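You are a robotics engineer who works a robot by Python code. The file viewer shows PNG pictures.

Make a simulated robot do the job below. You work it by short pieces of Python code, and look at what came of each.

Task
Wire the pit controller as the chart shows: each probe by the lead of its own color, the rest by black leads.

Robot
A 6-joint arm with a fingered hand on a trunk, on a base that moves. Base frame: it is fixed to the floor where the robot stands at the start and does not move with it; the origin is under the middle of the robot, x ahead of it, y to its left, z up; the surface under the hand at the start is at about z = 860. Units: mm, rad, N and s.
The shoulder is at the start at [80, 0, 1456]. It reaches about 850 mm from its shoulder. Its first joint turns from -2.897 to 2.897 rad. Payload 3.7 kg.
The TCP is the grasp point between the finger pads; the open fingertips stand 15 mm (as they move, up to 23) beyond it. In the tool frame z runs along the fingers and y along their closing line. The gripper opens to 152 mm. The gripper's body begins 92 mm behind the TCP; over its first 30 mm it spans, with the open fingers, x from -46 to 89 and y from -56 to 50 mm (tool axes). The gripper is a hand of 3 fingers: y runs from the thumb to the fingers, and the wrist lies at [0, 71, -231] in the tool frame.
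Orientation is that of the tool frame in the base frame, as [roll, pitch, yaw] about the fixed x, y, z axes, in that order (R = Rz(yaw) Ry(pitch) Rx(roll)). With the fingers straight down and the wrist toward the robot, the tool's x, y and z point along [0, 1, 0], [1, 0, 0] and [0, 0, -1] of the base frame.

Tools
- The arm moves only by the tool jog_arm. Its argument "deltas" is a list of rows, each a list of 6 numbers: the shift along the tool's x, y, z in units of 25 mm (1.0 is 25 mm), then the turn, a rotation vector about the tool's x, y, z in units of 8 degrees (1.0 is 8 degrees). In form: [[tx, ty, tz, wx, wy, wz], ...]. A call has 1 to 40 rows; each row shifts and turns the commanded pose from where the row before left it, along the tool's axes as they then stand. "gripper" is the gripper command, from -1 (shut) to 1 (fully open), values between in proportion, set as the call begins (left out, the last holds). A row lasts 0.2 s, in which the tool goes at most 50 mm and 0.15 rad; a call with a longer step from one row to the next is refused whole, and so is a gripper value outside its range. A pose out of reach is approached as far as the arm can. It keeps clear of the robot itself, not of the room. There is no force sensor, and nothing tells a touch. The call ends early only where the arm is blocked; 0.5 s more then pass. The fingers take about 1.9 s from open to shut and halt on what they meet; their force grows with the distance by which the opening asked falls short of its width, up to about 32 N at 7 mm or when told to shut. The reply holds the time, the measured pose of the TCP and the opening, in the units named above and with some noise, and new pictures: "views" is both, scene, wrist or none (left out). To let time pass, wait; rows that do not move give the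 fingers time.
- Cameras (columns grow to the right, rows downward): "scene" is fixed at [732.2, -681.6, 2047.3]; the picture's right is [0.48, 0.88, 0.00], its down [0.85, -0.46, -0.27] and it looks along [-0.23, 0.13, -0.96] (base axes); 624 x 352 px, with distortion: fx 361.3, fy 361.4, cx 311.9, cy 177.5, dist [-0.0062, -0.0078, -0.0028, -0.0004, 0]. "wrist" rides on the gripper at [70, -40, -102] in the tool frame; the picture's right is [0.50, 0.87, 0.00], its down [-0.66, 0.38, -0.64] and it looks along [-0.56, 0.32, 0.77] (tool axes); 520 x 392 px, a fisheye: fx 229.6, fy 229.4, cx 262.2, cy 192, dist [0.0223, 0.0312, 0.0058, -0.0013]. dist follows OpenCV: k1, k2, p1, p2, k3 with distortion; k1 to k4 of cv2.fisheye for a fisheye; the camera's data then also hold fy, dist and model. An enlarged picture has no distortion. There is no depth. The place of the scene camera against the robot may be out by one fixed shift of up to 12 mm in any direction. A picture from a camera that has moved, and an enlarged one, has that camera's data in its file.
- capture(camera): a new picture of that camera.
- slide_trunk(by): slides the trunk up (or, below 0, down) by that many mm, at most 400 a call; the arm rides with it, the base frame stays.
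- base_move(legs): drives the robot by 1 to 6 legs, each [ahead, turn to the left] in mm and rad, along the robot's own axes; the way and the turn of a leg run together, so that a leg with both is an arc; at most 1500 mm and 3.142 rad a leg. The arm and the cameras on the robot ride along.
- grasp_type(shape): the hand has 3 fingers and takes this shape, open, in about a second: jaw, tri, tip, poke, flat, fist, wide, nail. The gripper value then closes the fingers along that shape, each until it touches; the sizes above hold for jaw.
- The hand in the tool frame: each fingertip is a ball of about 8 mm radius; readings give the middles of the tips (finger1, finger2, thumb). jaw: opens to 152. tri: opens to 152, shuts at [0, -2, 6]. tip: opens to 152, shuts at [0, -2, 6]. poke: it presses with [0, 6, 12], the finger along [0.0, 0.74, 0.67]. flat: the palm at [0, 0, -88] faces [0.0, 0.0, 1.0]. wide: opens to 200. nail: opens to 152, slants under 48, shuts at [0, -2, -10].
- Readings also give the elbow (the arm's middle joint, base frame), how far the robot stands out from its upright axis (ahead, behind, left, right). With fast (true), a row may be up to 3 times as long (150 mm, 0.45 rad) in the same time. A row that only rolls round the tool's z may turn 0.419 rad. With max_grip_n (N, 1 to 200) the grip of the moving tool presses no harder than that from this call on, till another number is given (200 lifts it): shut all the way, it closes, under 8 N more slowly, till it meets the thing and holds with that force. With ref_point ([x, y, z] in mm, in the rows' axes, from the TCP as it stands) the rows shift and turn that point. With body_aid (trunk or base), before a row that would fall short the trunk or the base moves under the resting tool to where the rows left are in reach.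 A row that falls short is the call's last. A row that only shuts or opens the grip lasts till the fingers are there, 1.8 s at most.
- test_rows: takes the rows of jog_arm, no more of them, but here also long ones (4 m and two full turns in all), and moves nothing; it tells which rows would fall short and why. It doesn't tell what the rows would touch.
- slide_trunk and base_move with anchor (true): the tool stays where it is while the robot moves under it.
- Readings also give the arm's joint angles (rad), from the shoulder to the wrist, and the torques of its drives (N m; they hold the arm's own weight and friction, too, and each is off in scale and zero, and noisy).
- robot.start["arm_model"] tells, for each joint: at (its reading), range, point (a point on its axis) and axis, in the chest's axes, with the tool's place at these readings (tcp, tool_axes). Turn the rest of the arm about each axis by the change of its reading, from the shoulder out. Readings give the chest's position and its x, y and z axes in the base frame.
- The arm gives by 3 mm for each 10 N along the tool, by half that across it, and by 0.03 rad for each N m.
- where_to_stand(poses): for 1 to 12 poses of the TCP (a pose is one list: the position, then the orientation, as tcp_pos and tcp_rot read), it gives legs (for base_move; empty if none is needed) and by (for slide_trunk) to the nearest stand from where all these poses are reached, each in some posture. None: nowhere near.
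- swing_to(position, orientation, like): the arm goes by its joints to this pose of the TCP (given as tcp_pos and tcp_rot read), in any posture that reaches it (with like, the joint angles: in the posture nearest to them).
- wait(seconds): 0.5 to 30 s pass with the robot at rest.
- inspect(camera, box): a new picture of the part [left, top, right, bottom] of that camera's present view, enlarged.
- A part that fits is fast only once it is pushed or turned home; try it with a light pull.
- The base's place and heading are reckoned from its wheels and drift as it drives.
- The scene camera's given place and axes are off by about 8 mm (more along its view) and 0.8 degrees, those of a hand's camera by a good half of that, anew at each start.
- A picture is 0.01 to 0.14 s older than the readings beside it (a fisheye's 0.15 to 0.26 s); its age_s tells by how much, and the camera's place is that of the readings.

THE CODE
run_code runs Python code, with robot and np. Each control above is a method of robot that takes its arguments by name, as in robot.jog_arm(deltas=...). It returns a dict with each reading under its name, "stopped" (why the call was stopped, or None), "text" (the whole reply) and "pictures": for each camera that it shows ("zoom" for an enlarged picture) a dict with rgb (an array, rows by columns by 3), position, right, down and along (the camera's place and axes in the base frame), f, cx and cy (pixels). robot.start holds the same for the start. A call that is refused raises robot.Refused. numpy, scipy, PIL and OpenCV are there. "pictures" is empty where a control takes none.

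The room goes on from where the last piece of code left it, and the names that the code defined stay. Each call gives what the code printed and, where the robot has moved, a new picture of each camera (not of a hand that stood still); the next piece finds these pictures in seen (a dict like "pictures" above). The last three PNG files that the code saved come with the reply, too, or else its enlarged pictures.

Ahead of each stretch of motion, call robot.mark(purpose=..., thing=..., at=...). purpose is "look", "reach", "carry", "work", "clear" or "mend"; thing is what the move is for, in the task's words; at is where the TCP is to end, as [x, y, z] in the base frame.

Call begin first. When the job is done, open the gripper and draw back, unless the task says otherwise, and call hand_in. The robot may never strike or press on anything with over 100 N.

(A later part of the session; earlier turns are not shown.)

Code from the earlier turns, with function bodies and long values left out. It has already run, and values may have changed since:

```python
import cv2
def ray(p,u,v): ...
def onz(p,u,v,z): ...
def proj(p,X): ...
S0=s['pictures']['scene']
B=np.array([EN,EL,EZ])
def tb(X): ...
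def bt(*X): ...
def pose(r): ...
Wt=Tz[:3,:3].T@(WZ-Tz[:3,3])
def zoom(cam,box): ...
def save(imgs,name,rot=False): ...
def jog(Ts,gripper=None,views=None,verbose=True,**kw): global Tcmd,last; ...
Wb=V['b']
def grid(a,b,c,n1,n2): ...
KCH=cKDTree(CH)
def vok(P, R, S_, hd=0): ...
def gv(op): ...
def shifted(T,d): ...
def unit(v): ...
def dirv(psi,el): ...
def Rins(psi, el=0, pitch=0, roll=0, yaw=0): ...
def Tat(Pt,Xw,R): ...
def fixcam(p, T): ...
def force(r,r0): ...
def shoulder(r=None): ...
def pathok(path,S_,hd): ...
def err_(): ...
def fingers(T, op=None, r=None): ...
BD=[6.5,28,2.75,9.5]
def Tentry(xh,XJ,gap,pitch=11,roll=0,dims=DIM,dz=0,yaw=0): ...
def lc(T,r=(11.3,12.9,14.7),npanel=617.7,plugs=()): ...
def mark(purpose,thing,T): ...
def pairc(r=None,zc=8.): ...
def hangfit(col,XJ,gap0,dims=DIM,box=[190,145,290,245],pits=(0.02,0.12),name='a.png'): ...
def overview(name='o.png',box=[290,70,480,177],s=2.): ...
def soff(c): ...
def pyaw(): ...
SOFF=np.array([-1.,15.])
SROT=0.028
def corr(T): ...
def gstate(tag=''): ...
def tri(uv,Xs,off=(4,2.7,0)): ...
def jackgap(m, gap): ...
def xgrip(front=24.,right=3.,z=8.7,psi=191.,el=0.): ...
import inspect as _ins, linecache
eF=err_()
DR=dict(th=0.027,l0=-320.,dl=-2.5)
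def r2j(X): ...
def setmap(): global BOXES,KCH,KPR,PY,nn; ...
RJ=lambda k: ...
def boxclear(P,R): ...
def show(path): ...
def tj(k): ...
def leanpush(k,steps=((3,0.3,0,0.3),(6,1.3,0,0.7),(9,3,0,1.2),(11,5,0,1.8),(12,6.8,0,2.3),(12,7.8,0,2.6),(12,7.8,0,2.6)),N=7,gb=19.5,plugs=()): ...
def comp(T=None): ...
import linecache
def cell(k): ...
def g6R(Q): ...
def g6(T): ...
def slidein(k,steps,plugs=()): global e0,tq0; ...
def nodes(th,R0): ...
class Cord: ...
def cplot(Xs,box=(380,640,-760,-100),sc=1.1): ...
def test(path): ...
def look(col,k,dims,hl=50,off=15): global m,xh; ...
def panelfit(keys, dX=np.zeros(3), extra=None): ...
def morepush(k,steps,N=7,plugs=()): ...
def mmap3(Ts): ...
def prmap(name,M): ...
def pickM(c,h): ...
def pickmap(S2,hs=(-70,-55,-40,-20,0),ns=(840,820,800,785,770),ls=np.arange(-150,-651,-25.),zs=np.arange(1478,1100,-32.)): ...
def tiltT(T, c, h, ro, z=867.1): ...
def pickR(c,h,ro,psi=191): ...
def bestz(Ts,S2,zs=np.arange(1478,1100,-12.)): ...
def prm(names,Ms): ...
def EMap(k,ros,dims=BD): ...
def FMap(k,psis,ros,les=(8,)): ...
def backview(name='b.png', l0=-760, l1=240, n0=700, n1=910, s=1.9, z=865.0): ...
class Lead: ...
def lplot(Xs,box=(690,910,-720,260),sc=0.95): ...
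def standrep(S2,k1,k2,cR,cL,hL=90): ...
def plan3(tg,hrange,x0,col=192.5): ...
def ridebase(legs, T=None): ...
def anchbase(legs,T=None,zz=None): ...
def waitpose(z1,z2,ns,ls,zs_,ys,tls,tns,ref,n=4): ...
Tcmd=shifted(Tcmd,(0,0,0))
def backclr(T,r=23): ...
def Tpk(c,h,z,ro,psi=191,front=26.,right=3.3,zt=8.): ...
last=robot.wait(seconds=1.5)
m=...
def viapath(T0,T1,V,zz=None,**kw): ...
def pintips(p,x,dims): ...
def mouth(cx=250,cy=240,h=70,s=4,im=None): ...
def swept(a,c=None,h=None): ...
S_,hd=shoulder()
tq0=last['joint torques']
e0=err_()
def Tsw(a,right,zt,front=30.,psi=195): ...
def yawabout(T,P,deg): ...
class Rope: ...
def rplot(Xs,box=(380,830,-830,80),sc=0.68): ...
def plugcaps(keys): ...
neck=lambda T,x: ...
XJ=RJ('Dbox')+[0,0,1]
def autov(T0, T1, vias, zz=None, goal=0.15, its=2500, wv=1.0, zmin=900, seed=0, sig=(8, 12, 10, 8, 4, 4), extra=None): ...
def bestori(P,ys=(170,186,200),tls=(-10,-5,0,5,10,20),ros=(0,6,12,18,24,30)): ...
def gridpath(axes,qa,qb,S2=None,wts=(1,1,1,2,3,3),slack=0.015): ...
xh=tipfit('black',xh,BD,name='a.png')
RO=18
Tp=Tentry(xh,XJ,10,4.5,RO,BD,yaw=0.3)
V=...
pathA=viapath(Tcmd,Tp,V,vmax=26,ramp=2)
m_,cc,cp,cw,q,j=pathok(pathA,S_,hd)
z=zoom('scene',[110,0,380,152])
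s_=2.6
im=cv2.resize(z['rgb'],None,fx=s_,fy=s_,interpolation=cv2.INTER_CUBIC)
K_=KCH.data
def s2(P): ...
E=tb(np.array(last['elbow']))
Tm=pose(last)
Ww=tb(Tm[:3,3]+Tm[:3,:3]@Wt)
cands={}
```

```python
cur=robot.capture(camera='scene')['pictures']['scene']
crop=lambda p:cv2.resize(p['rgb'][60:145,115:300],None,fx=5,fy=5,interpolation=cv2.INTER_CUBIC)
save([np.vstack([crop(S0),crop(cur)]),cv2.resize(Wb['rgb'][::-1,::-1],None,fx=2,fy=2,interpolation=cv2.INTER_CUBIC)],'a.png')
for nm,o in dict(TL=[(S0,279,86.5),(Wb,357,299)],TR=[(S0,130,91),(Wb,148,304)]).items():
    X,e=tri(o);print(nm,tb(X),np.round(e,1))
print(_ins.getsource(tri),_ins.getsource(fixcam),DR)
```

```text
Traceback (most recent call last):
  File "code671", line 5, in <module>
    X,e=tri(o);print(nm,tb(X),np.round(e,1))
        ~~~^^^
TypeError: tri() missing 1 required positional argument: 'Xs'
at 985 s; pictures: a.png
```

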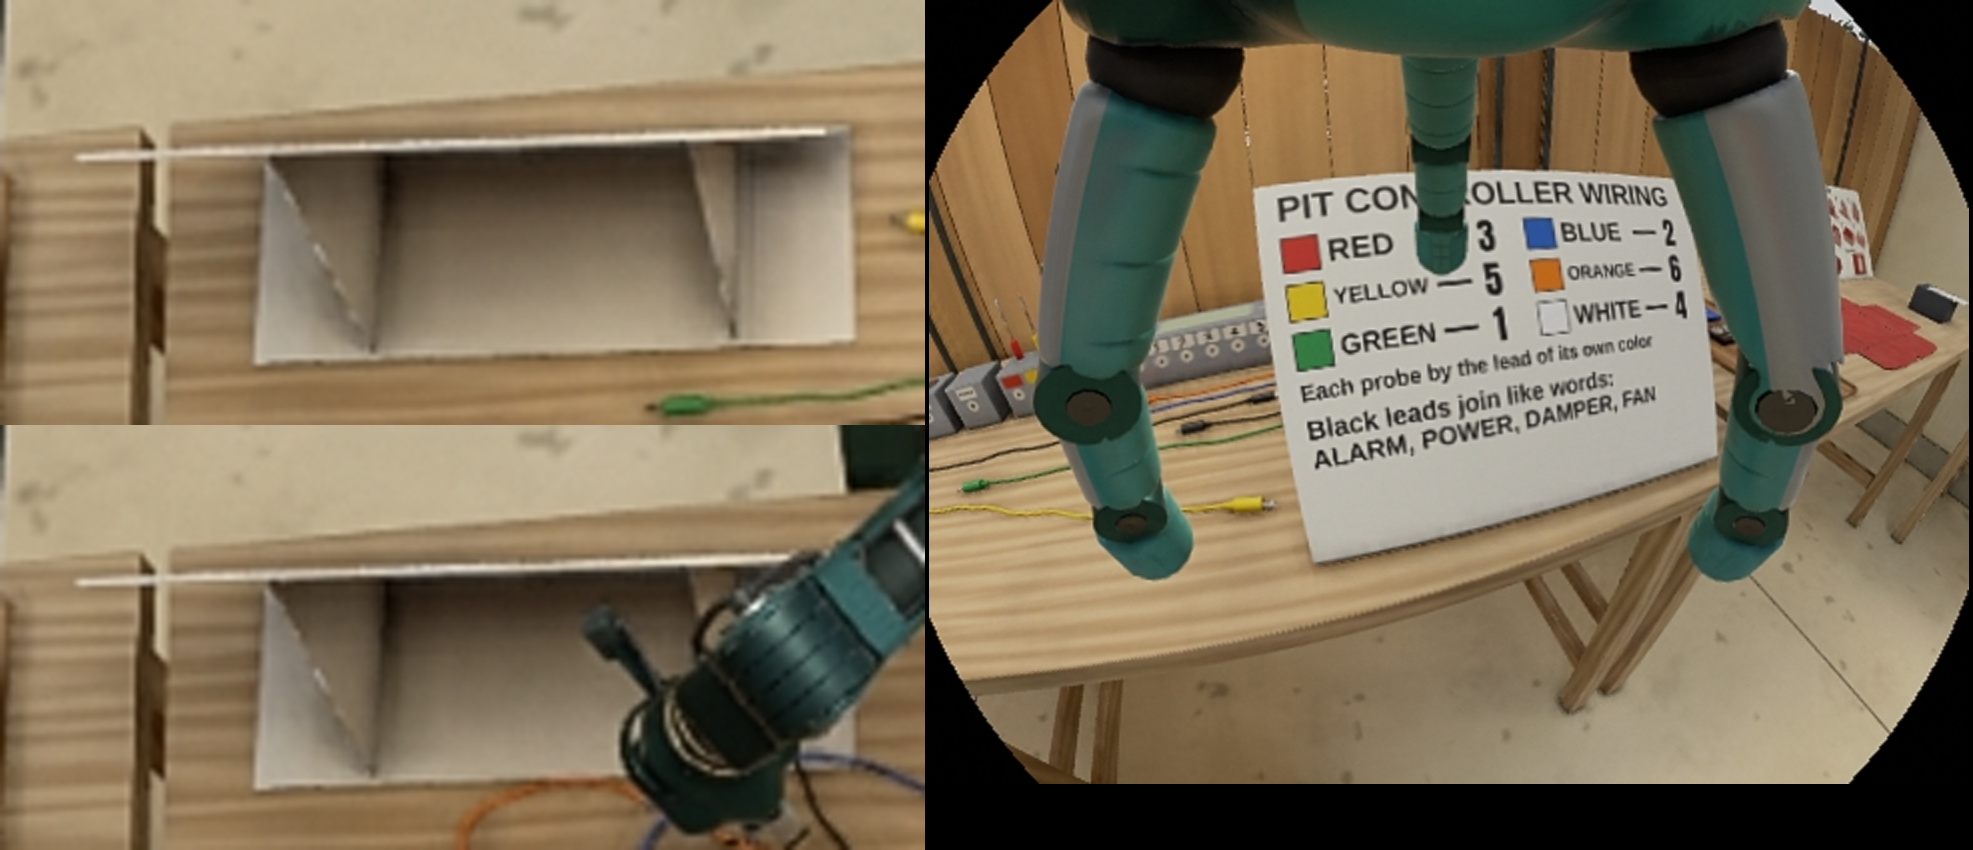

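```python
SOFF=np.array([2.,14.]);SROT=0.007
def tri2(obs):
    A=np.zeros((3,3));b=np.zeros(3);R_=[]
    for p_,u,v in obs:
        d=unit(np.ravel(ray(p_,u,v)));Pm=np.eye(3)-np.outer(d,d);A+=Pm;b+=Pm@np.array(p_['position']);R_.append((Pm,np.array(p_['position'])))
    X=np.linalg.solve(A,b);return tb(X),[round(float(np.linalg.norm(Pm@(X-o))),1) for Pm,o in R_]
# the scene camera, shifted into the first reading frame by points on the table seen by both
for nm,(a,b) in dict(yellowR=((300,104.3),(520-(1243-930)/2,392-506/2)),greenR=((250,141),(520-(974-930)/2,392-485/2)),chartBL=((284.3,85.5),(520-(1315-930)/2,392-561/2))).items():
    print(nm,tb(onz(S0,*a,864)).round(0),tb(onz(Wb,*b,864)).round(0))
wp=lambda x,y:(519.5-(x-930)/2,391.5-y/2)
for nm,o in dict(TL=[(S0,279.6,85.9),(Wb,*wp(1254,187))],TR=[(S0,130.2,91),(Wb,*wp(1675,179))]).items():
    X,e=tri2(o);print(nm,X,e,'reading frame now',X+np.r_[soff(X),0])
    for z_ in(1090,1110,1130): print('   ',tb(onz(S0,*o[0][1:],z_)).round(0),tb(onz(Wb,*o[1][1:],z_)).round(0))
print('BL',tb(onz(Wb,*wp(1315,561),862)),'BR',tb(onz(Wb,*wp(1717,456),862)))
print('model',KCH.data[[0,19,580,599]].round(0).tolist())
```

```text
yellowR [ 341. -326.  864.] [ 351. -303.  864.]
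greenR [ 465. -511.  864.] [474.  71. 864.]
chartBL [ 261. -377.  864.] [ 268. -363.  864.]
TL [ 414.5 -374.9 1131.7] [6.3, 6.3] reading frame now [ 419.1 -361.5 1131.7]
    [ 391. -383. 1090.] [ 821. -348. 1090.]
    [ 402. -382. 1110.] [ 625. -358. 1110.]
    [ 414. -381. 1130.] [ 430. -368. 1130.]
TR [ 400.  -795.3 1135.5] [4.9, 4.9] reading frame now [ 407.6 -782.  1135.5]
    [ 368. -823. 1090.] [  815. -1234.  1090.]
    [ 380. -813. 1110.] [  621. -1026.  1110.]
    [ 392. -802. 1130.] [ 427. -818. 1130.]
BL [ 268.8 -363.3  862. ] BR [ 247.3 -795.9  862. ]
model [[270.0, -353.0, 860.0], [414.0, -367.0, 1135.0], [239.0, -787.0, 860.0], [383.0, -801.0, 1135.0]]
at 985 s; pictures: none, as the robot has not moved
```

```python
CHN=np.r_[grid((266,-364,860),(252,-786,860),(418,-365,1135),60,40)] if callable(globals().get('grid')) else None
if CHN is None or CHN.shape[1]!=3:
    a_,b_,c_=np.array([266,-364,860.]),np.array([252,-786,860.]),np.array([418,-365,1135.]);CHN=np.array([a_+(b_-a_)*i+(c_-a_)*j for i in np.linspace(0,1,60) for j in np.linspace(0,1,40)])
for l_ in(-432,-728): CHN=np.r_[CHN,np.array([[268+155*max(a,b_),l_,860+220*a] for a in np.linspace(0,1,12) for b_ in np.linspace(0,1,8) if b_>=a and b_<=1-0.25*a])]
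KCH0=r2j(CHN);setmap();print(KCH.data[[0,39,2360,2399]].round(0).tolist())
src=_ins.getsource(vok)
src=src.replace("cc=(KCH.query(X)[0]-rr).min(1);","ea=np.stack([-np.sin(az),np.cos(az),0*az],1);er=np.stack([np.cos(az),np.sin(az),0*az],1);XE=np.stack([E+ea*s1*44+(er*np.cos(t)+np.array([0,0,1.])*np.sin(t))*31 for s1 in(-1,-0.5,0,0.5,1) for t in np.radians(np.arange(0,-181,-30))]+[E+ea*s1*18 for s1 in(-1,1)],1);rE=np.r_[[16]*35,46,46];rr2=rr.copy();rr2[4]=47;cc=np.minimum((KCH.query(X)[0]-rr2).min(1),(KCH.query(XE)[0]-rE).min(1));")
vok_old=vok;exec(compile(src,'vok2','exec'));linecache.cache['vok2']=(len(src),None,src.splitlines(True),'vok2')
m_,cc,cp,cw,q,j=pathok(pathA,S_,hd);print(cc.round(0).tolist())
def gridpath2(axes,qa,qb,ccw=120,**k):
    global vok
    v0=vok
    def vv(*a):
        m_,cc,cp,cw,q=v0(*a);return m_,cc*60/ccw-4,cp,cw,q
    vok=vv
    try: return gridpath(axes,qa,qb,**k)
    finally: vok=v0
axes=[np.arange(500,625,20),np.arange(-440,-701,-20),np.arange(950,1140,25),[170,186],np.arange(-38,11,6),np.arange(-12,25,6)]
Qp,sp=gridpath2(axes,[500,-440,975,186,-8,6],[560,-700,950,186,4,18])
for q_,v in zip(Qp[::2],sp[::2]): print(q_.astype(int).tolist(),round(v,2))
```

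```text
[[266.0, -364.0, 860.0], [418.0, -365.0, 1135.0], [252.0, -786.0, 860.0], [404.0, -787.0, 1135.0]]
[27.0, 30.0, 33.0, 23.0, 11.0, 8.0, 2.0, 2.0, 5.0, 8.0, 12.0, 17.0, 25.0, 32.0, 38.0, 44.0, 47.0]
ends 0.18 0.19 bottleneck 0.18
[500, -440, 975, 186, -8, 6] 0.18
[500, -440, 975, 186, -14, 0] 0.26
[520, -440, 975, 186, -20, 0] 0.29
[540, -440, 975, 186, -20, -6] 0.3
[560, -460, 975, 186, -20, -6] 0.3
[580, -460, 1000, 186, -20, -6] 0.24
[580, -480, 1000, 186, -26, -6] 0.19
[580, -500, 1000, 186, -32, -6] 0.18
[580, -500, 1025, 186, -38, -6] 0.19
[580, -520, 1050, 186, -38, -6] 0.19
[580, -560, 1050, 186, -38, -6] 0.16
[580, -580, 1050, 186, -32, -6] 0.16
[580, -620, 1050, 186, -32, -6] 0.28
[580, -660, 1050, 186, -32, -6] 0.31
[580, -700, 1050, 186, -32, -6] 0.34
[580, -700, 1050, 186, -20, -6] 0.28
[580, -700, 1025, 186, -20, 0] 0.29
[580, -700, 1000, 186, -20, 6] 0.3
[560, -700, 975, 186, -20, 6] 0.31
[560, -700, 950, 186, -14, 6] 0.32
[560, -700, 950, 186, -8, 12] 0.26
[560, -700, 950, 186, 4, 12] 0.22
at 985 s; pictures: none, as the robot has not moved
```

```python
CCW=110.
def gscore(Q,S2):
    Q=np.atleast_2d(np.array(Q,float));R=B@g6R(Q);m,cc,cp,cw,q=vok(Q[:,:3],R,S2,hd);bc=boxclear(Q[:,:3],R)
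    m=np.maximum(m,-0.5);jump=np.r_[0,np.abs(np.diff(q,axis=0)).max(1)]
    return np.minimum.reduce([m,cc/CCW,cp/30,cw/40,(bc+6)/60+0.05])-np.maximum(jump-0.5,0)
V=autov(Tcmd,Tp,[[560,-462,987,186,-21,-5],[580,-512,1035,186,-36,-6],[580,-580,1050,186,-34,-5],[577,-660,1012,186,-18,4],[563,-686,945,186,2,16]],wv=0.3,goal=0.17,its=1500)
pathA=viapath(Tcmd,Tp,V,vmax=24,ramp=2)
m_,cc,cp,cw,q,j=pathok(pathA,S_,hd);print(m_.round(2).tolist(),cc.round(0).tolist(),q[:,1].round(2).tolist(),j)
test(pathA)
```

```text
[[550.0, -465.0, 999.0, 185.0, -23.0, -3.0], [580.0, -512.0, 1032.0, 186.0, -36.0, -5.0], [582.0, -574.0, 1046.0, 187.0, -33.0, -2.0], [576.0, -647.0, 1013.0, 188.0, -18.0, 6.0], [568.0, -684.0, 942.0, 187.0, 2.0, 16.0]]
222222222222111111111111111122222222221111111111222222222211 min 0.13
box [84, 73, 59, 51, 43, 36, 23, 6, 2, 9, 5, 3, 3, 15, 24, 12, 8, 2, -1] margin 0.19 chart 19 probes 24 wall 143
[0.26, 0.31, 0.28, 0.24, 0.21, 0.2, 0.22, 0.25, 0.28, 0.25, 0.23, 0.23, 0.22, 0.23, 0.23, 0.23, 0.22, 0.21, 0.21] [27.0, 33.0, 38.0, 27.0, 22.0, 22.0, 21.0, 20.0, 23.0, 27.0, 27.0, 24.0, 23.0, 22.0, 25.0, 31.0, 36.0, 44.0, 47.0] [-0.16, -0.11, -0.02, 0.07, 0.18, 0.27, 0.34, 0.37, 0.41, 0.45, 0.48, 0.5, 0.51, 0.53, 0.56, 0.58, 0.61, 0.64, 0.66] 0.14528590153147647
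every row is in reach | fingertips at the last pose, as now bent (base frame): [[253.0, -851.0, 907.0], [270.0, -857.0, 910.0], [256.0, -872.0, 900.0]]
at 985 s; pictures: scene, wrist
```

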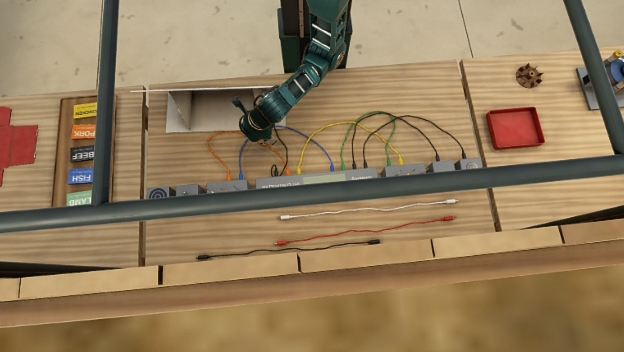

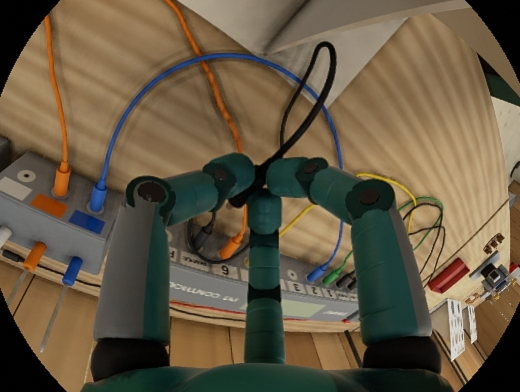

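```python
jog(pathA,gripper=gv(7.5),max_grip_n=7);gstate();print(shoulder())
look('black','Dbox',BD)
overview('o.png',box=[120,90,380,236],s=2.4)
```

```text
stopped None | tcp(t) [ 577.2 -688.4  909.2] err(t) [-2.1 -0.8  0.1] roterr deg [-0.3 -0.1 -0.1] open 15.5 t 989.1
 open 15.5 tips [[8.6, 4.8, 2.1], [-9.2, 4.9, 4.0], [0.2, -14.7, 5.3]] d23 21.8 z 909.2 err 0.1
(array([ 349.4, -244.8, 1477.9]), np.float64(-0.42507737201086343))
front 25.6 right 5.6 z 11.9 psi 186.7 el 2.8 (16, 0.26) tip [-34.2  -9.7  12.3]
front [-24.8  -8.6  11.9] psi 186.7 el 2.8 tip [-34.2  -9.7  12.3] (16, 0.17)
jack [ 625.4 -693.2  901.5] (40, 25, 0.25) tip-jack [-11.8   1.7  -1. ] plug yaw -1.4 pitch 5.0
[ 577.2 -688.4  909.2] [-2.1 -0.8  0.1]
at 989 s; pictures: scene, wrist, a.png, b.png, o.png
```

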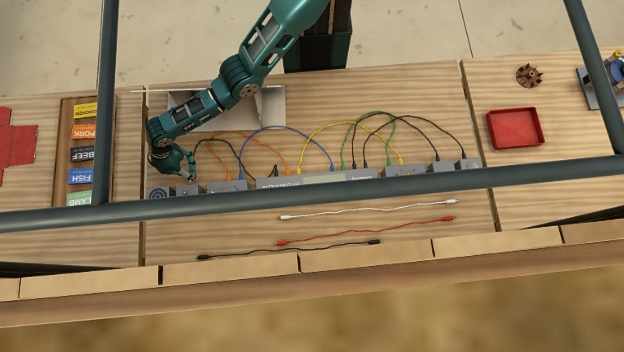

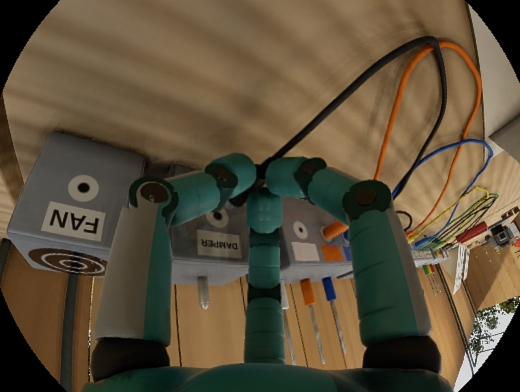

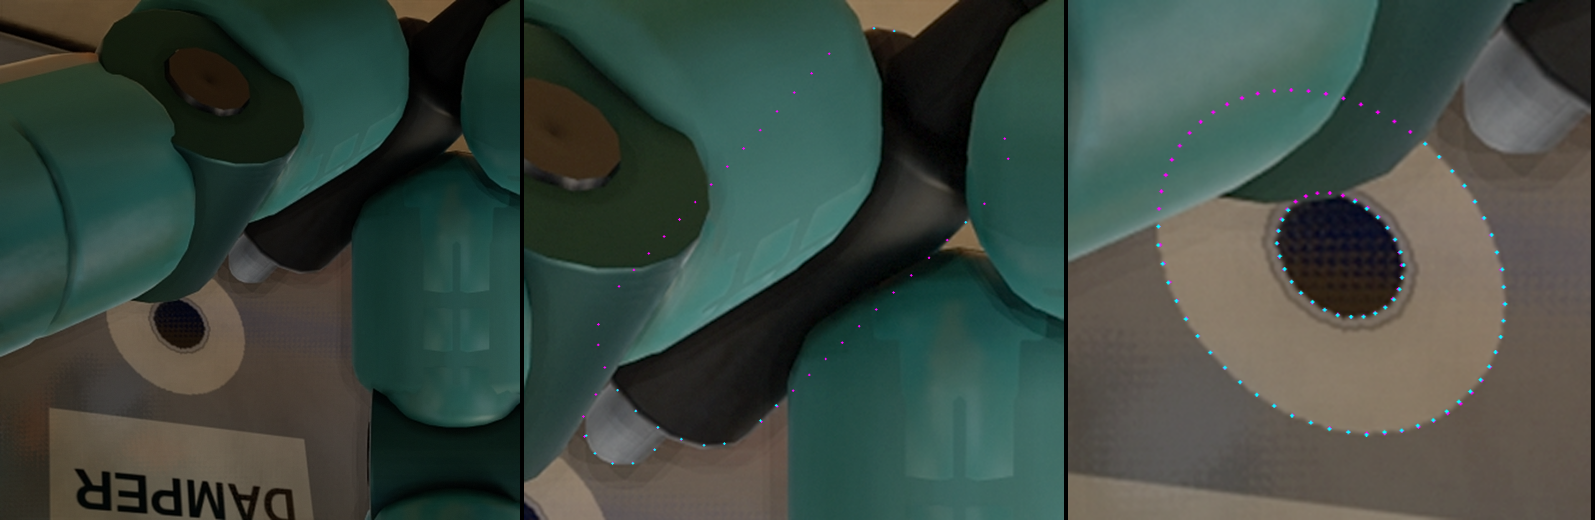

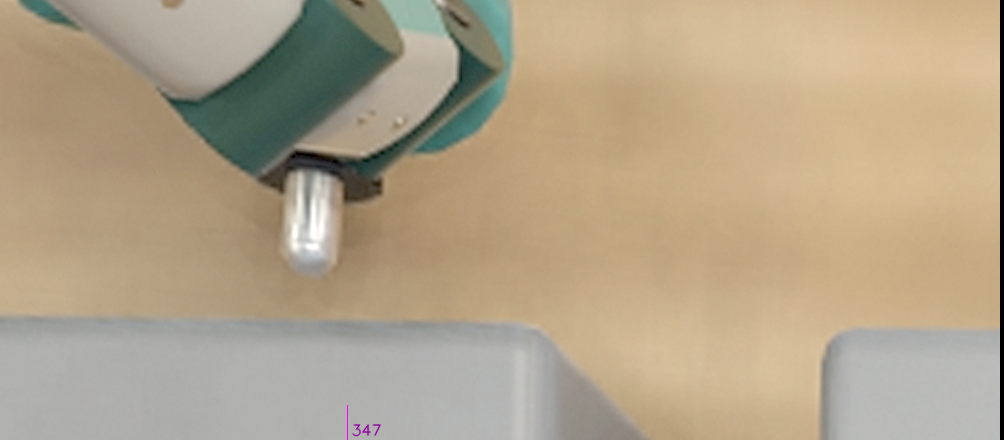

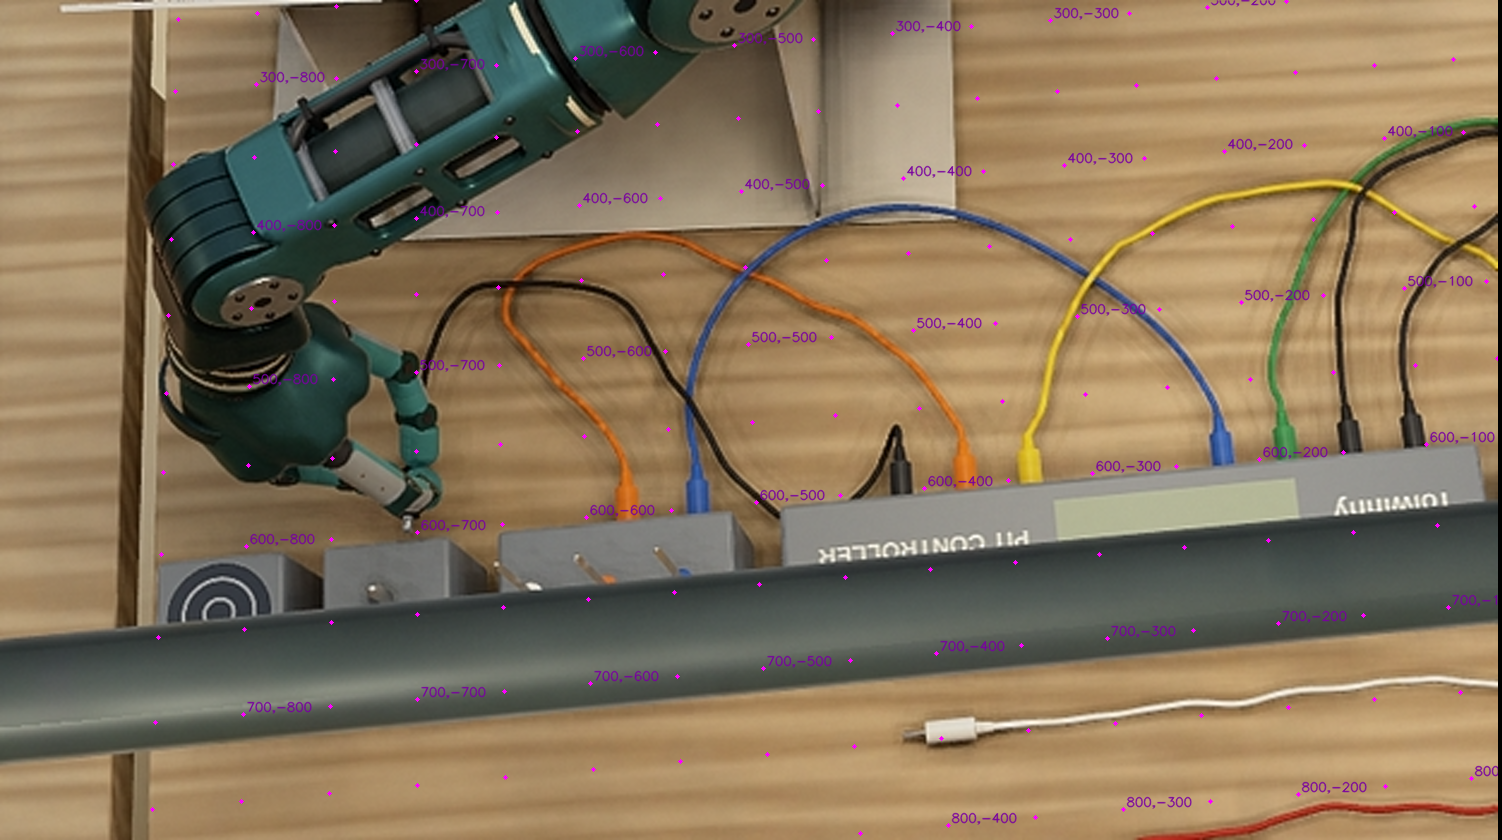

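```python
XJ=jackgap(m,13.8);print(XJ-RJ('Dbox'))
mark('work','black lead plug in the DAMPER box',Tentry(xh,XJ,-9.5,4,RO,BD))
path=[corr(Tentry(xh,XJ,g,4.5,RO,BD,yaw=-0.3)) for g in(11,7,4.5,3.4)];assert show(path)
jog(path,verbose=False)
look('black','Dbox',BD)
```

```text
ray [ 0.8  0.4 -0.5] jack [ 627.5 -692.1  900.3] tip-jack [-13.8   0.6   0.3]
[ 2.2 -1.1 -0. ]
rows 4 margin 0.23 at 0 chart 50 probes 81 wall 278 jump 0.02 q end [1.14, 0.69, 0.0, 0.68, -0.0, -0.94, -2.75]
front 25.8 right 5.5 z 12.1 psi 186.7 el 3.0 (15, 0.2) tip [-34.4  -9.6  12.6]
front [-25.   -8.5  12.1] psi 186.7 el 3.0 tip [-34.4  -9.6  12.6] (15, 0.35)
jack [ 626.4 -691.   900.8] (28, 14, 0.26) tip-jack [-1.1  1.1 -1.2] plug yaw -1.3 pitch 3.9
[ 588.7 -687.2  909.1] [-1.1  1.  -0.3]
at 990 s; pictures: scene, wrist, a.png, b.png
```

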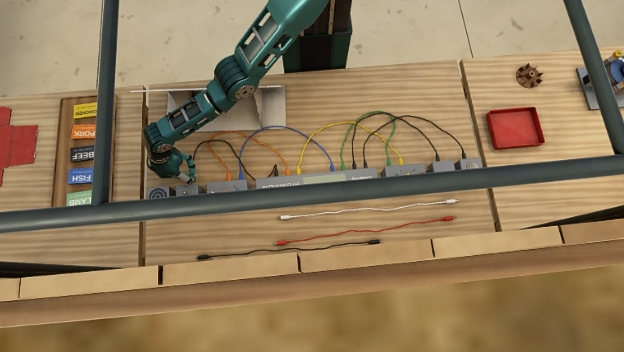

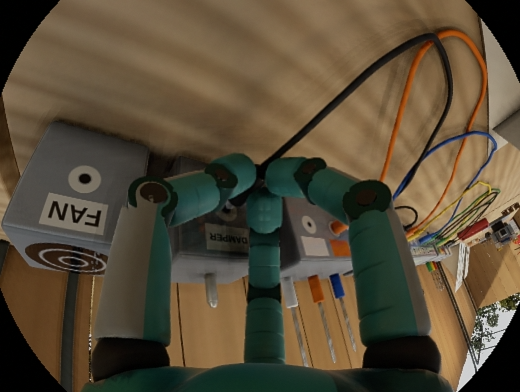

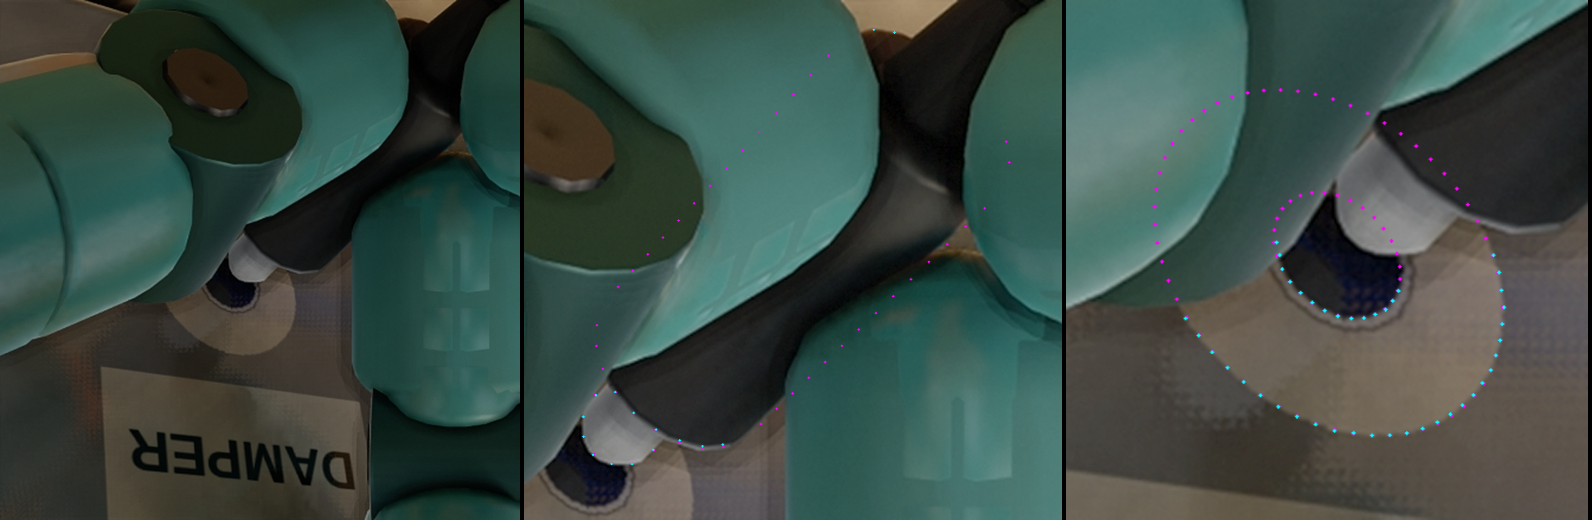

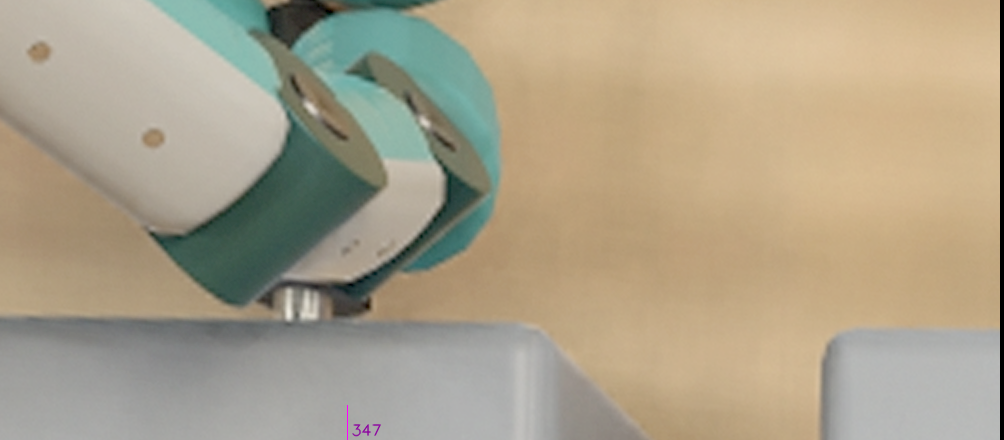

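```python
XJ=jackgap(m,2.3);PL=();print((comp()*100).round(0))
slidein('Dbox',((0.4,-0.5,0.5),(1.6,-0.5,0.6),(3.0,-0.5,0.6),(4.5,-0.5,0.7),(6.0,-0.5,0.8)),PL)
save([mouth()],'c.png')
```

```text
ray [ 0.7  0.5 -0.5] jack [ 627.5 -690.2  900. ] tip-jack [-2.3  0.4 -0.3]
[[ 46. -14.   7.]
 [-14.  62.  -1.]
 [  7.  -1.   1.]]
rows 5 margin 0.25 at 0 chart 54 probes 78 wall 272 jump 0.01 q end [1.13, 0.7, 0.0, 0.65, -0.01, -0.93, -2.74]
F [ 3.9 -0.4  0.2] err [-3.2 -0.1 -0.1] [ 1.9 31.2]
 open 16.2 tips [[8.2, 4.0, 3.2], [-9.2, 4.9, 4.0], [0.2, -14.7, 5.3]] d23 21.8 z 909.8 err -0.4
at 992 s; pictures: scene, wrist, a.png, c.png
```

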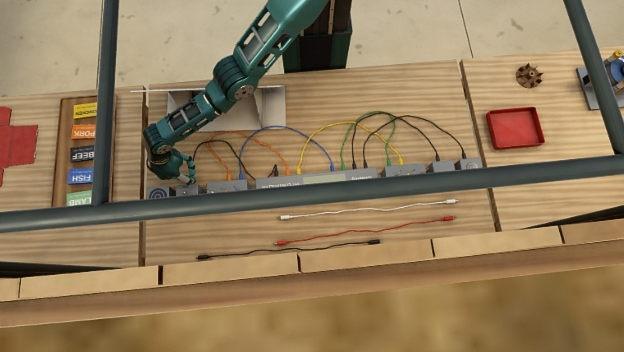

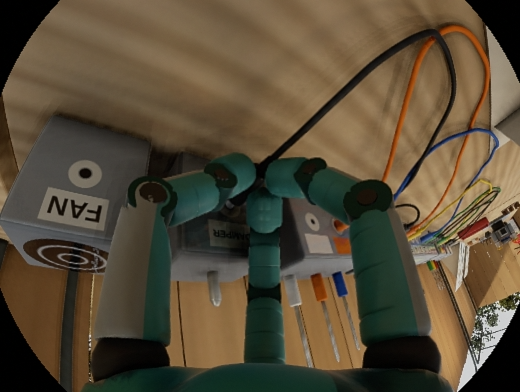

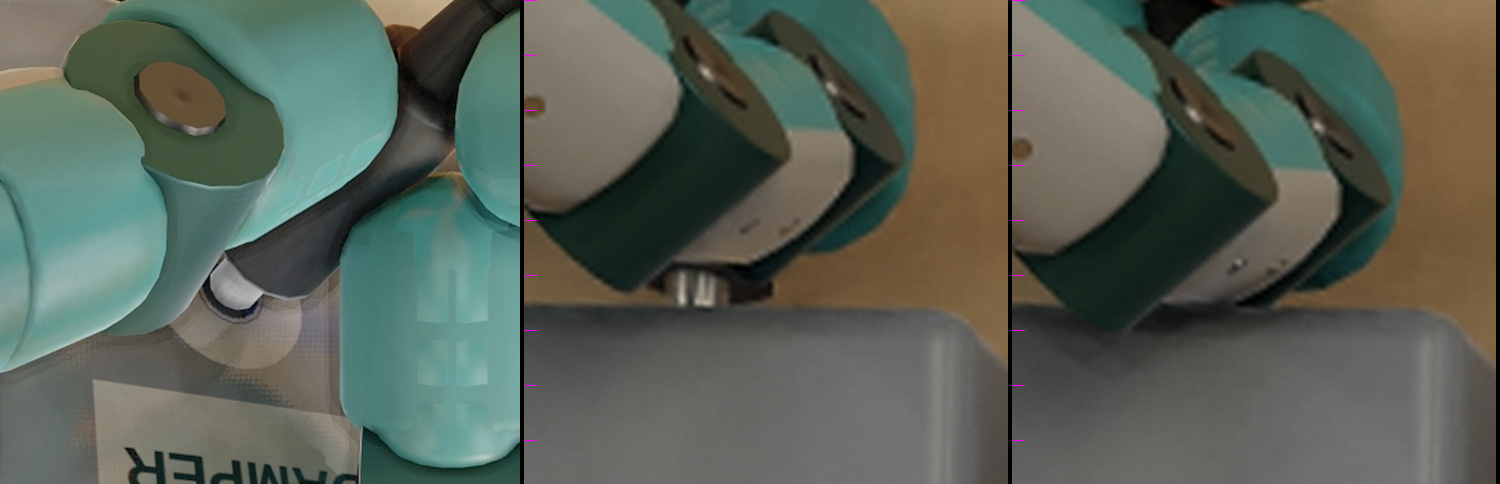

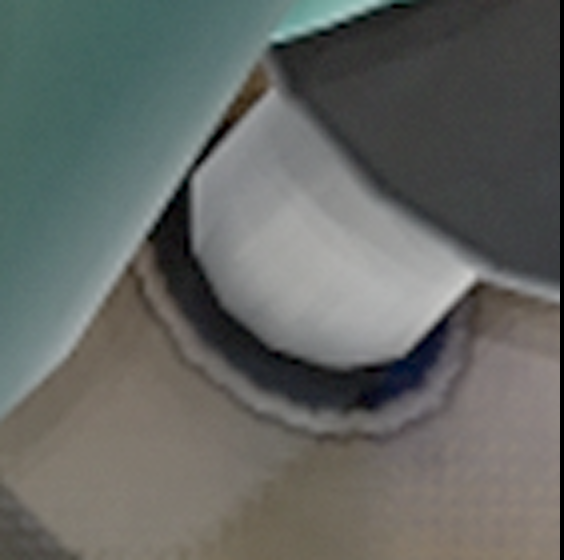

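```python
xh=xgrip(25.5,5.6,11.6,186.7,3)
leanpush('Dbox',steps=((3,0.5,-0.2,0.1),(6,1.5,-0.4,0.2),(9,3.2,-0.6,0.4),(11,5.2,-0.8,0.6),(11,7.2,-1.0,0.8),(11,7.2,-1.0,0.8)),N=8,gb=20.,plugs=PL)
```

```text
rows 6 margin 0.20 at 3 chart 33 probes 80 wall 277 jump 0.05 q end [1.19, 0.63, 0.0, 0.73, 0.19, -0.88, -2.8]
F [ 9.6 -2.7 -0.9] err [-6.   3.  -1.1] [ 5.  30.1]
 open 16.6 tips [[8.2, 4.0, 3.2], [-9.2, 4.9, 4.0], [0.2, -14.7, 5.3]] d23 21.8 z 908.2 err -1.4
at 994 s; pictures: scene, wrist, a.png
```

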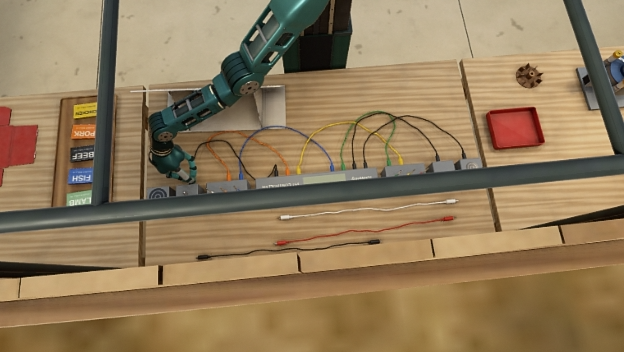

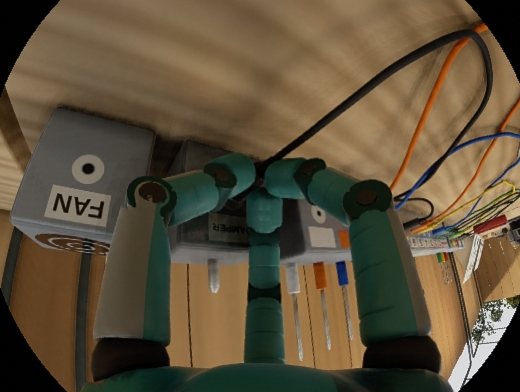

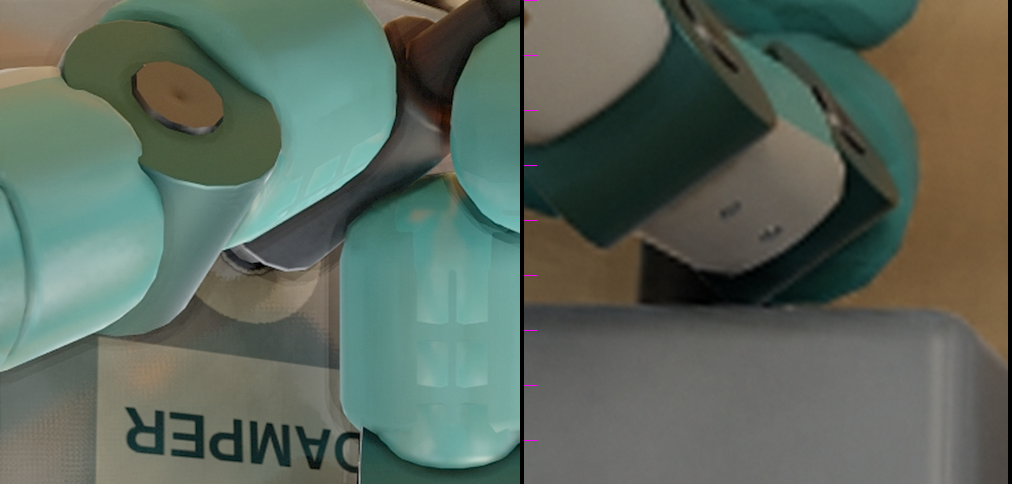

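```python
morepush('Dbox',((1.2,0.1,0.4),(2.4,0.2,0.8),(3.4,0.2,1.1),(3.4,0.2,1.1)),N=9,plugs=PL)
```

```text
F [ 9.3 -2.4 -4.9] err [-5.3  1.4  1.3] [ 2.1 33.7]
 open 15.5 tips [[10.0, 5.9, 3.8], [-6.6, 4.1, 3.3], [-0.5, -10.8, 2.6]] d23 16.1 z 911.7 err 1.0
at 995 s; pictures: scene, wrist, a.png
```

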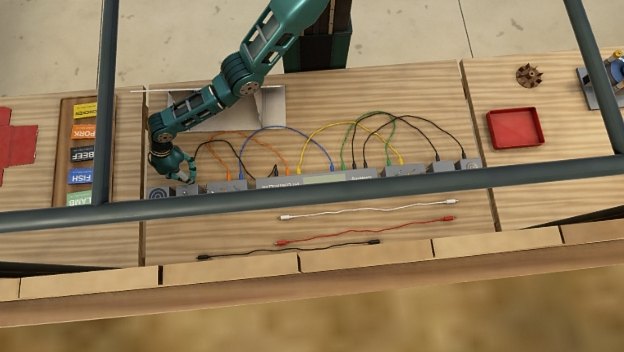

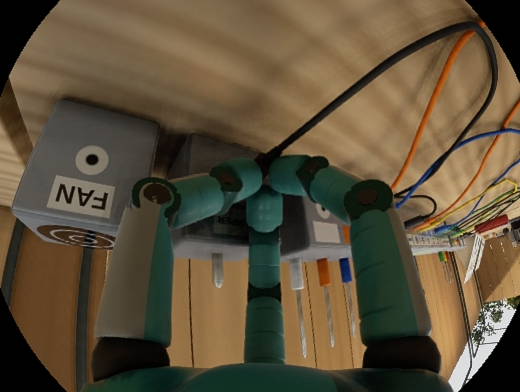

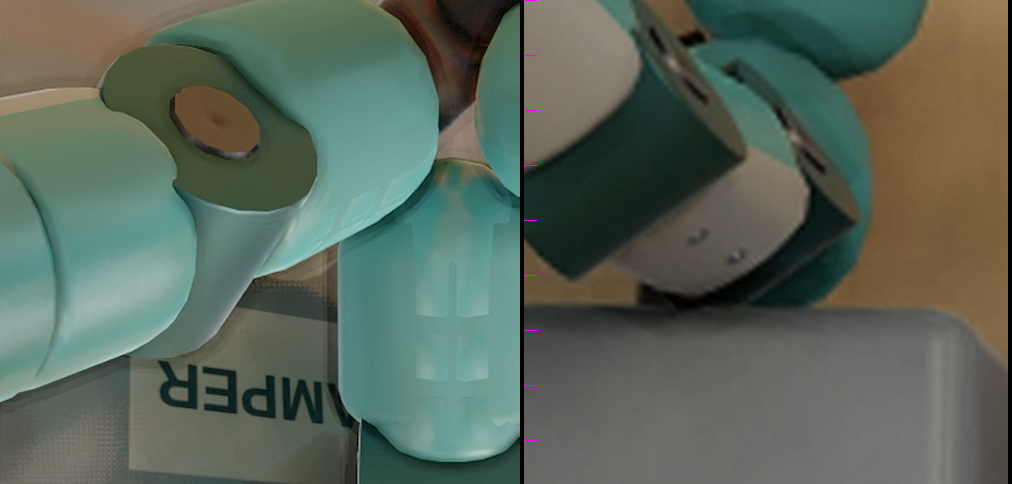

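```python
Te=shifted(pose(last),-e0);Te[:3,:3]=Tcmd[:3,:3];print(tb(Te[:3,3]-Tcmd[:3,3]))
path=[shifted(Te,(2.5,-0.6,0.8)),shifted(Te,(0.8,0,2.2)),shifted(Te,(0.5,0,3.5))]
jog(path,gripper=gv(7.5),verbose=False);print(force(last,tq0));gstate()
path=[shifted(Te,(0,0,5)),shifted(Te,(-3,0,8)),shifted(Te,(-10,0,13)),shifted(Te,(-16,0,16))];assert show(path)
jog(path,gripper=gv(24));gstate()
hg=hangfit('black',XJ,5,BD,pits=(0.02,0.12),box=[180,130,290,240])
save([tj('Dbox')],'b.png')
```

```text
[-5.3  1.4  1.3]
[ 2.8 -0.1 -1.5]
 open 15.4 tips [[9.5, 5.1, 3.3], [-4.3, 2.5, 0.4], [-0.5, -10.8, 2.6]] d23 14.0 z 917.2 err 1.7
rows 4 margin 0.19 at 3 chart 23 probes 80 wall 281 jump 0.05 q end [1.23, 0.57, 0.0, 0.93, 0.19, -1.02, -2.81]
stopped None | tcp(t) [ 581.4 -686.3  927.6] err(t) [-1.9  1.1 -0.4] roterr deg [-0.1  0.2  0.1] open 25.3 t 997.0
 open 25.3 tips [[17.9, 10.3, 5.9], [-18.0, 10.3, 6.4], [0.1, -20.0, 5.3]] d23 35.3 z 927.6 err -0.4
hole [ 627.9 -689.2  898.9] gap 5.9 yaw -6.9 pitch 5.8 rear [ 594.4 -685.2  895.5] (10, 0.16)
at 997 s; pictures: scene, wrist, a.png, b.png
```

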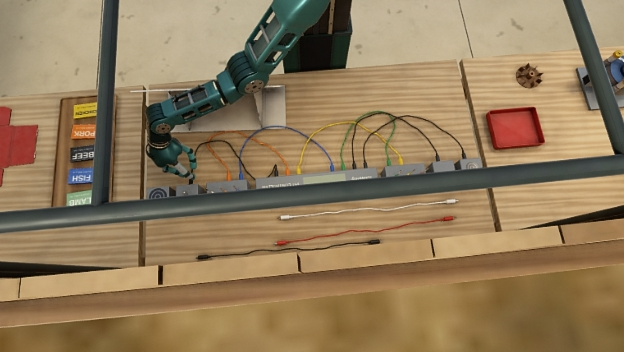

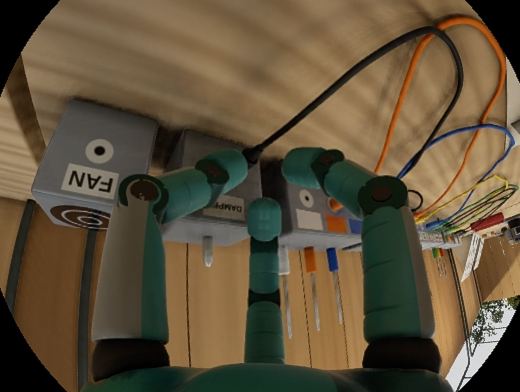

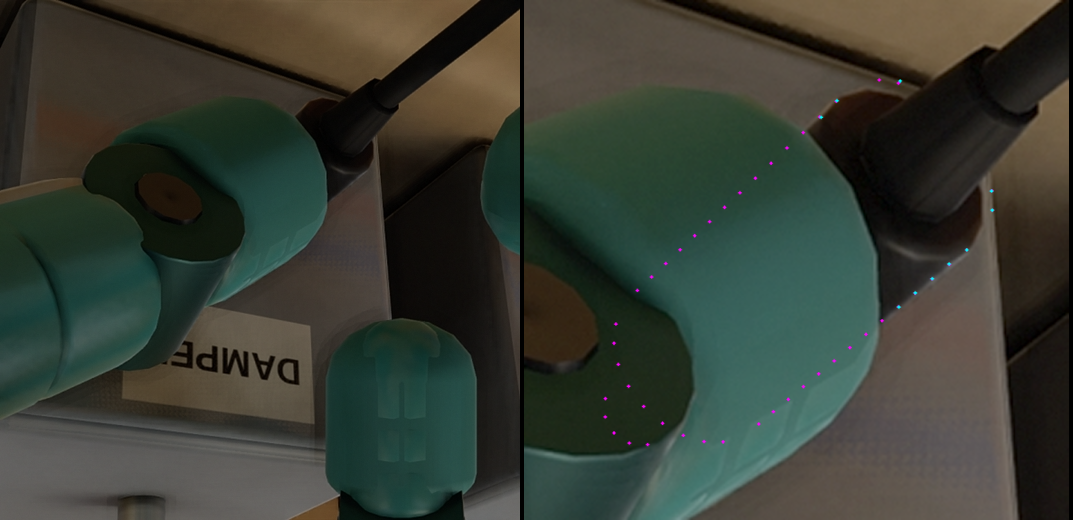

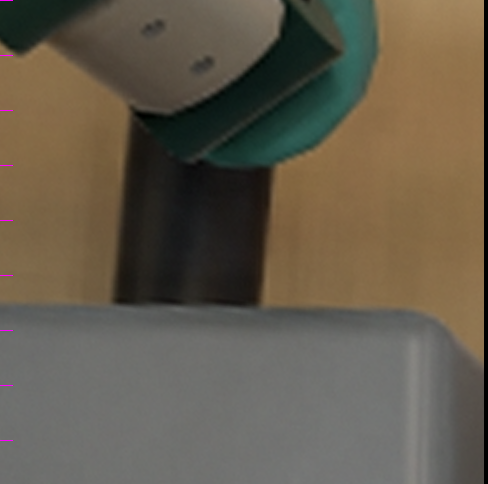

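```python
def Tfk2(M,lean=10,psi=90,roll=-10,yaw=0,r=12.3,zc=8.,pa=90.):
    R=Rins(psi,0,lean,roll,yaw);return Tat([r/2*np.cos(np.radians(pa)),r/2*np.sin(np.radians(pa)),zc],M,R)
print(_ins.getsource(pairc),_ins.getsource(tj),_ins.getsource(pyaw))
rear=np.array([594.5,-687.5,897.5])
for le in(6,10,14,18):
    out=[]
    for ro in(-15,-10,-5,0,5):
        Ts=[Tfk2(rear+[-7-g,0,dz],le,90,ro,-0.6) for g,dz in((9,0),(-5,1),(-20,3))];m_,cc,cp,cw,q,j=pathok(Ts,S_,hd)
        out.append('%d: %.2f c%.0f p%.0f b%.0f e%.2f'%(ro,m_.min(),cc.min(),cp.min(),lc(Ts[1],r=(11,11,9),npanel=XJ[0])[0],q[:,3].min()))
    print(le,' | '.join(out))
```

```text
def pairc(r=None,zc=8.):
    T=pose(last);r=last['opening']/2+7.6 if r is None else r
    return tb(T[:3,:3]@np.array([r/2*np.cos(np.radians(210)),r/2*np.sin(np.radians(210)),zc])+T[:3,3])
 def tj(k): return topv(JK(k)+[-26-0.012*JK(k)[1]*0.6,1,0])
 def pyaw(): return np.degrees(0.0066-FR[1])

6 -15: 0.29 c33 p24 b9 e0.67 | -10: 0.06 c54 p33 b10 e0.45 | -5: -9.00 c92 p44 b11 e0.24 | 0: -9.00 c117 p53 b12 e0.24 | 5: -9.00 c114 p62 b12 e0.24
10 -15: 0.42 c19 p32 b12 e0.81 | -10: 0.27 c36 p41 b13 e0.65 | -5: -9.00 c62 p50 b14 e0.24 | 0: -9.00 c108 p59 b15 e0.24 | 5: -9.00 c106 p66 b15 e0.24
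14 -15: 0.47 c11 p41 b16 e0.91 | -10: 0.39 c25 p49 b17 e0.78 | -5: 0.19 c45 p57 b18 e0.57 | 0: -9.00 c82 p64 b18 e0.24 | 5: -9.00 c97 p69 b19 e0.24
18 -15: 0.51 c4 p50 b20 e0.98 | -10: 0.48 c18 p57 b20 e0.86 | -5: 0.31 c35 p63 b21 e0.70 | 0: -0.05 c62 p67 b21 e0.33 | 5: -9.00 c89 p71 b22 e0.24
at 997 s; pictures: none, as the robot has not moved
```

```python
LE,RF=12,-10
def TF(g,d=(0,0,0)): return shifted(Tfk2(rear-nf*(7+g)+[0,0,0.3],LE,90,RF,-0.6),np.array(d)-eF)
nf=dirv(np.radians(-0.6),0);eF=np.zeros(3)
Th=TF(9,(0,0,22));print(g6(Th).round(1),g6(Tcmd).round(1))
V=autov(Tcmd,Th,[[572,-687,932,155,16,9],[568,-687,932,120,14,-2]],wv=1.0,goal=0.22,its=900)
pathA=viapath(Tcmd,Th,V,vmax=20,amax=0.14,ramp=2);m_,cc,cp,cw,q,j=pathok(pathA,S_,hd);print(m_.round(2).tolist(),cc.round(0).tolist(),j,[lc(T,r=(20,20,20),npanel=XJ[0])[0] for T in pathA])
print([round(float(fingers(T,r=(20,20,20))[0][:,2].min()-8),0) for T in pathA]);test(pathA)
```

```text
[ 570.8 -686.1  926.2   89.4   12.   -10.1] [ 583.4 -687.4  928.   186.5   18.1   18.2]
[[572.0, -687.0, 932.0, 147.0, 16.0, 11.0], [579.0, -686.0, 932.0, 112.0, 14.0, -2.0]]
001111112222222222222222222222222222222222222222222222222222 min 0.07
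box [-3, 0, 5, 10, 14, 18, 19, 18, 17, 18, 21, 25, 29, 28] margin 0.25 chart 23 probes 71 wall 261
[0.25, 0.37, 0.54, 0.62, 0.62, 0.62, 0.62, 0.61, 0.55, 0.49, 0.44, 0.39, 0.36, 0.35] [24.0, 25.0, 26.0, 25.0, 25.0, 26.0, 27.0, 27.0, 26.0, 27.0, 27.0, 26.0, 25.0, 25.0] 0.1691841104826013 [np.float64(16.0), np.float64(17.3), np.float64(18.8), np.float64(19.7), np.float64(20.0), np.float64(19.900000000000002), np.float64(19.1), np.float64(18.1), np.float64(17.7), np.float64(18.7), np.float64(21.5), np.float64(26.1), np.float64(30.2), np.float64(30.000000000000004)]
[909.0, 909.0, 910.0, 911.0, 911.0, 912.0, 912.0, 913.0, 913.0, 914.0, 913.0, 911.0, 909.0, 908.0]
every row is in reach | fingertips at the last pose, as now bent (base frame): [[269.0, -843.0, 920.0], [255.0, -876.0, 926.0], [234.0, -849.0, 917.0]]
at 997 s; pictures: scene, wrist
```

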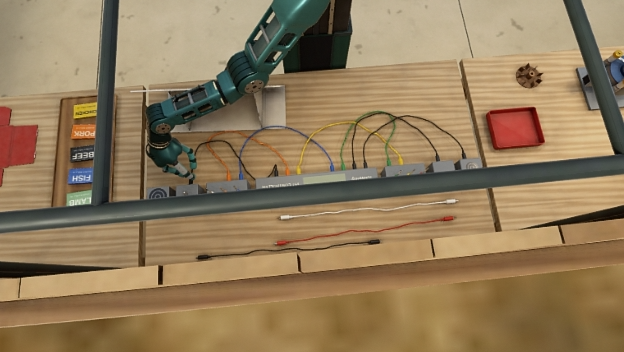

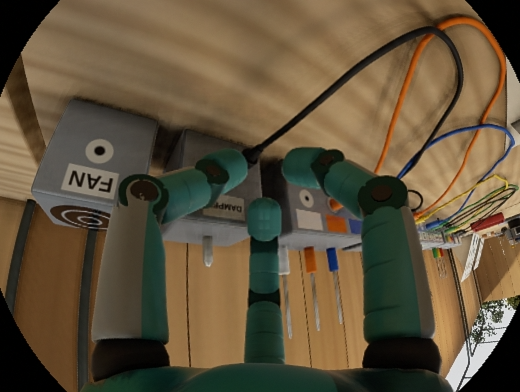

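```python
jog(pathA,gripper=gv(22));gstate();eF=err_()
hg=hangfit('black',XJ,5,BD,pits=(0.02,0.12),box=[215,130,325,240])
save([tj('Dbox')],'b.png')
```

```text
stopped None | tcp(t) [ 569.1 -686.2  926.3] err(t) [-1.7 -0.1  0.1] roterr deg [-0.1  0.1  0.1] open 22.0 t 1000.2
 open 22.0 tips [[16.5, 10.0, 6.1], [-16.9, 10.0, 5.9], [0.1, -18.6, 6.4]] d23 33.3 z 926.3 err 0.1
hole [ 627.2 -691.4  900.8] gap 6.2 yaw 3.4 pitch 5.7 rear [ 593.2 -693.4  897.4] (2, 0.0)
at 1000 s; pictures: scene, wrist, a.png, b.png
```

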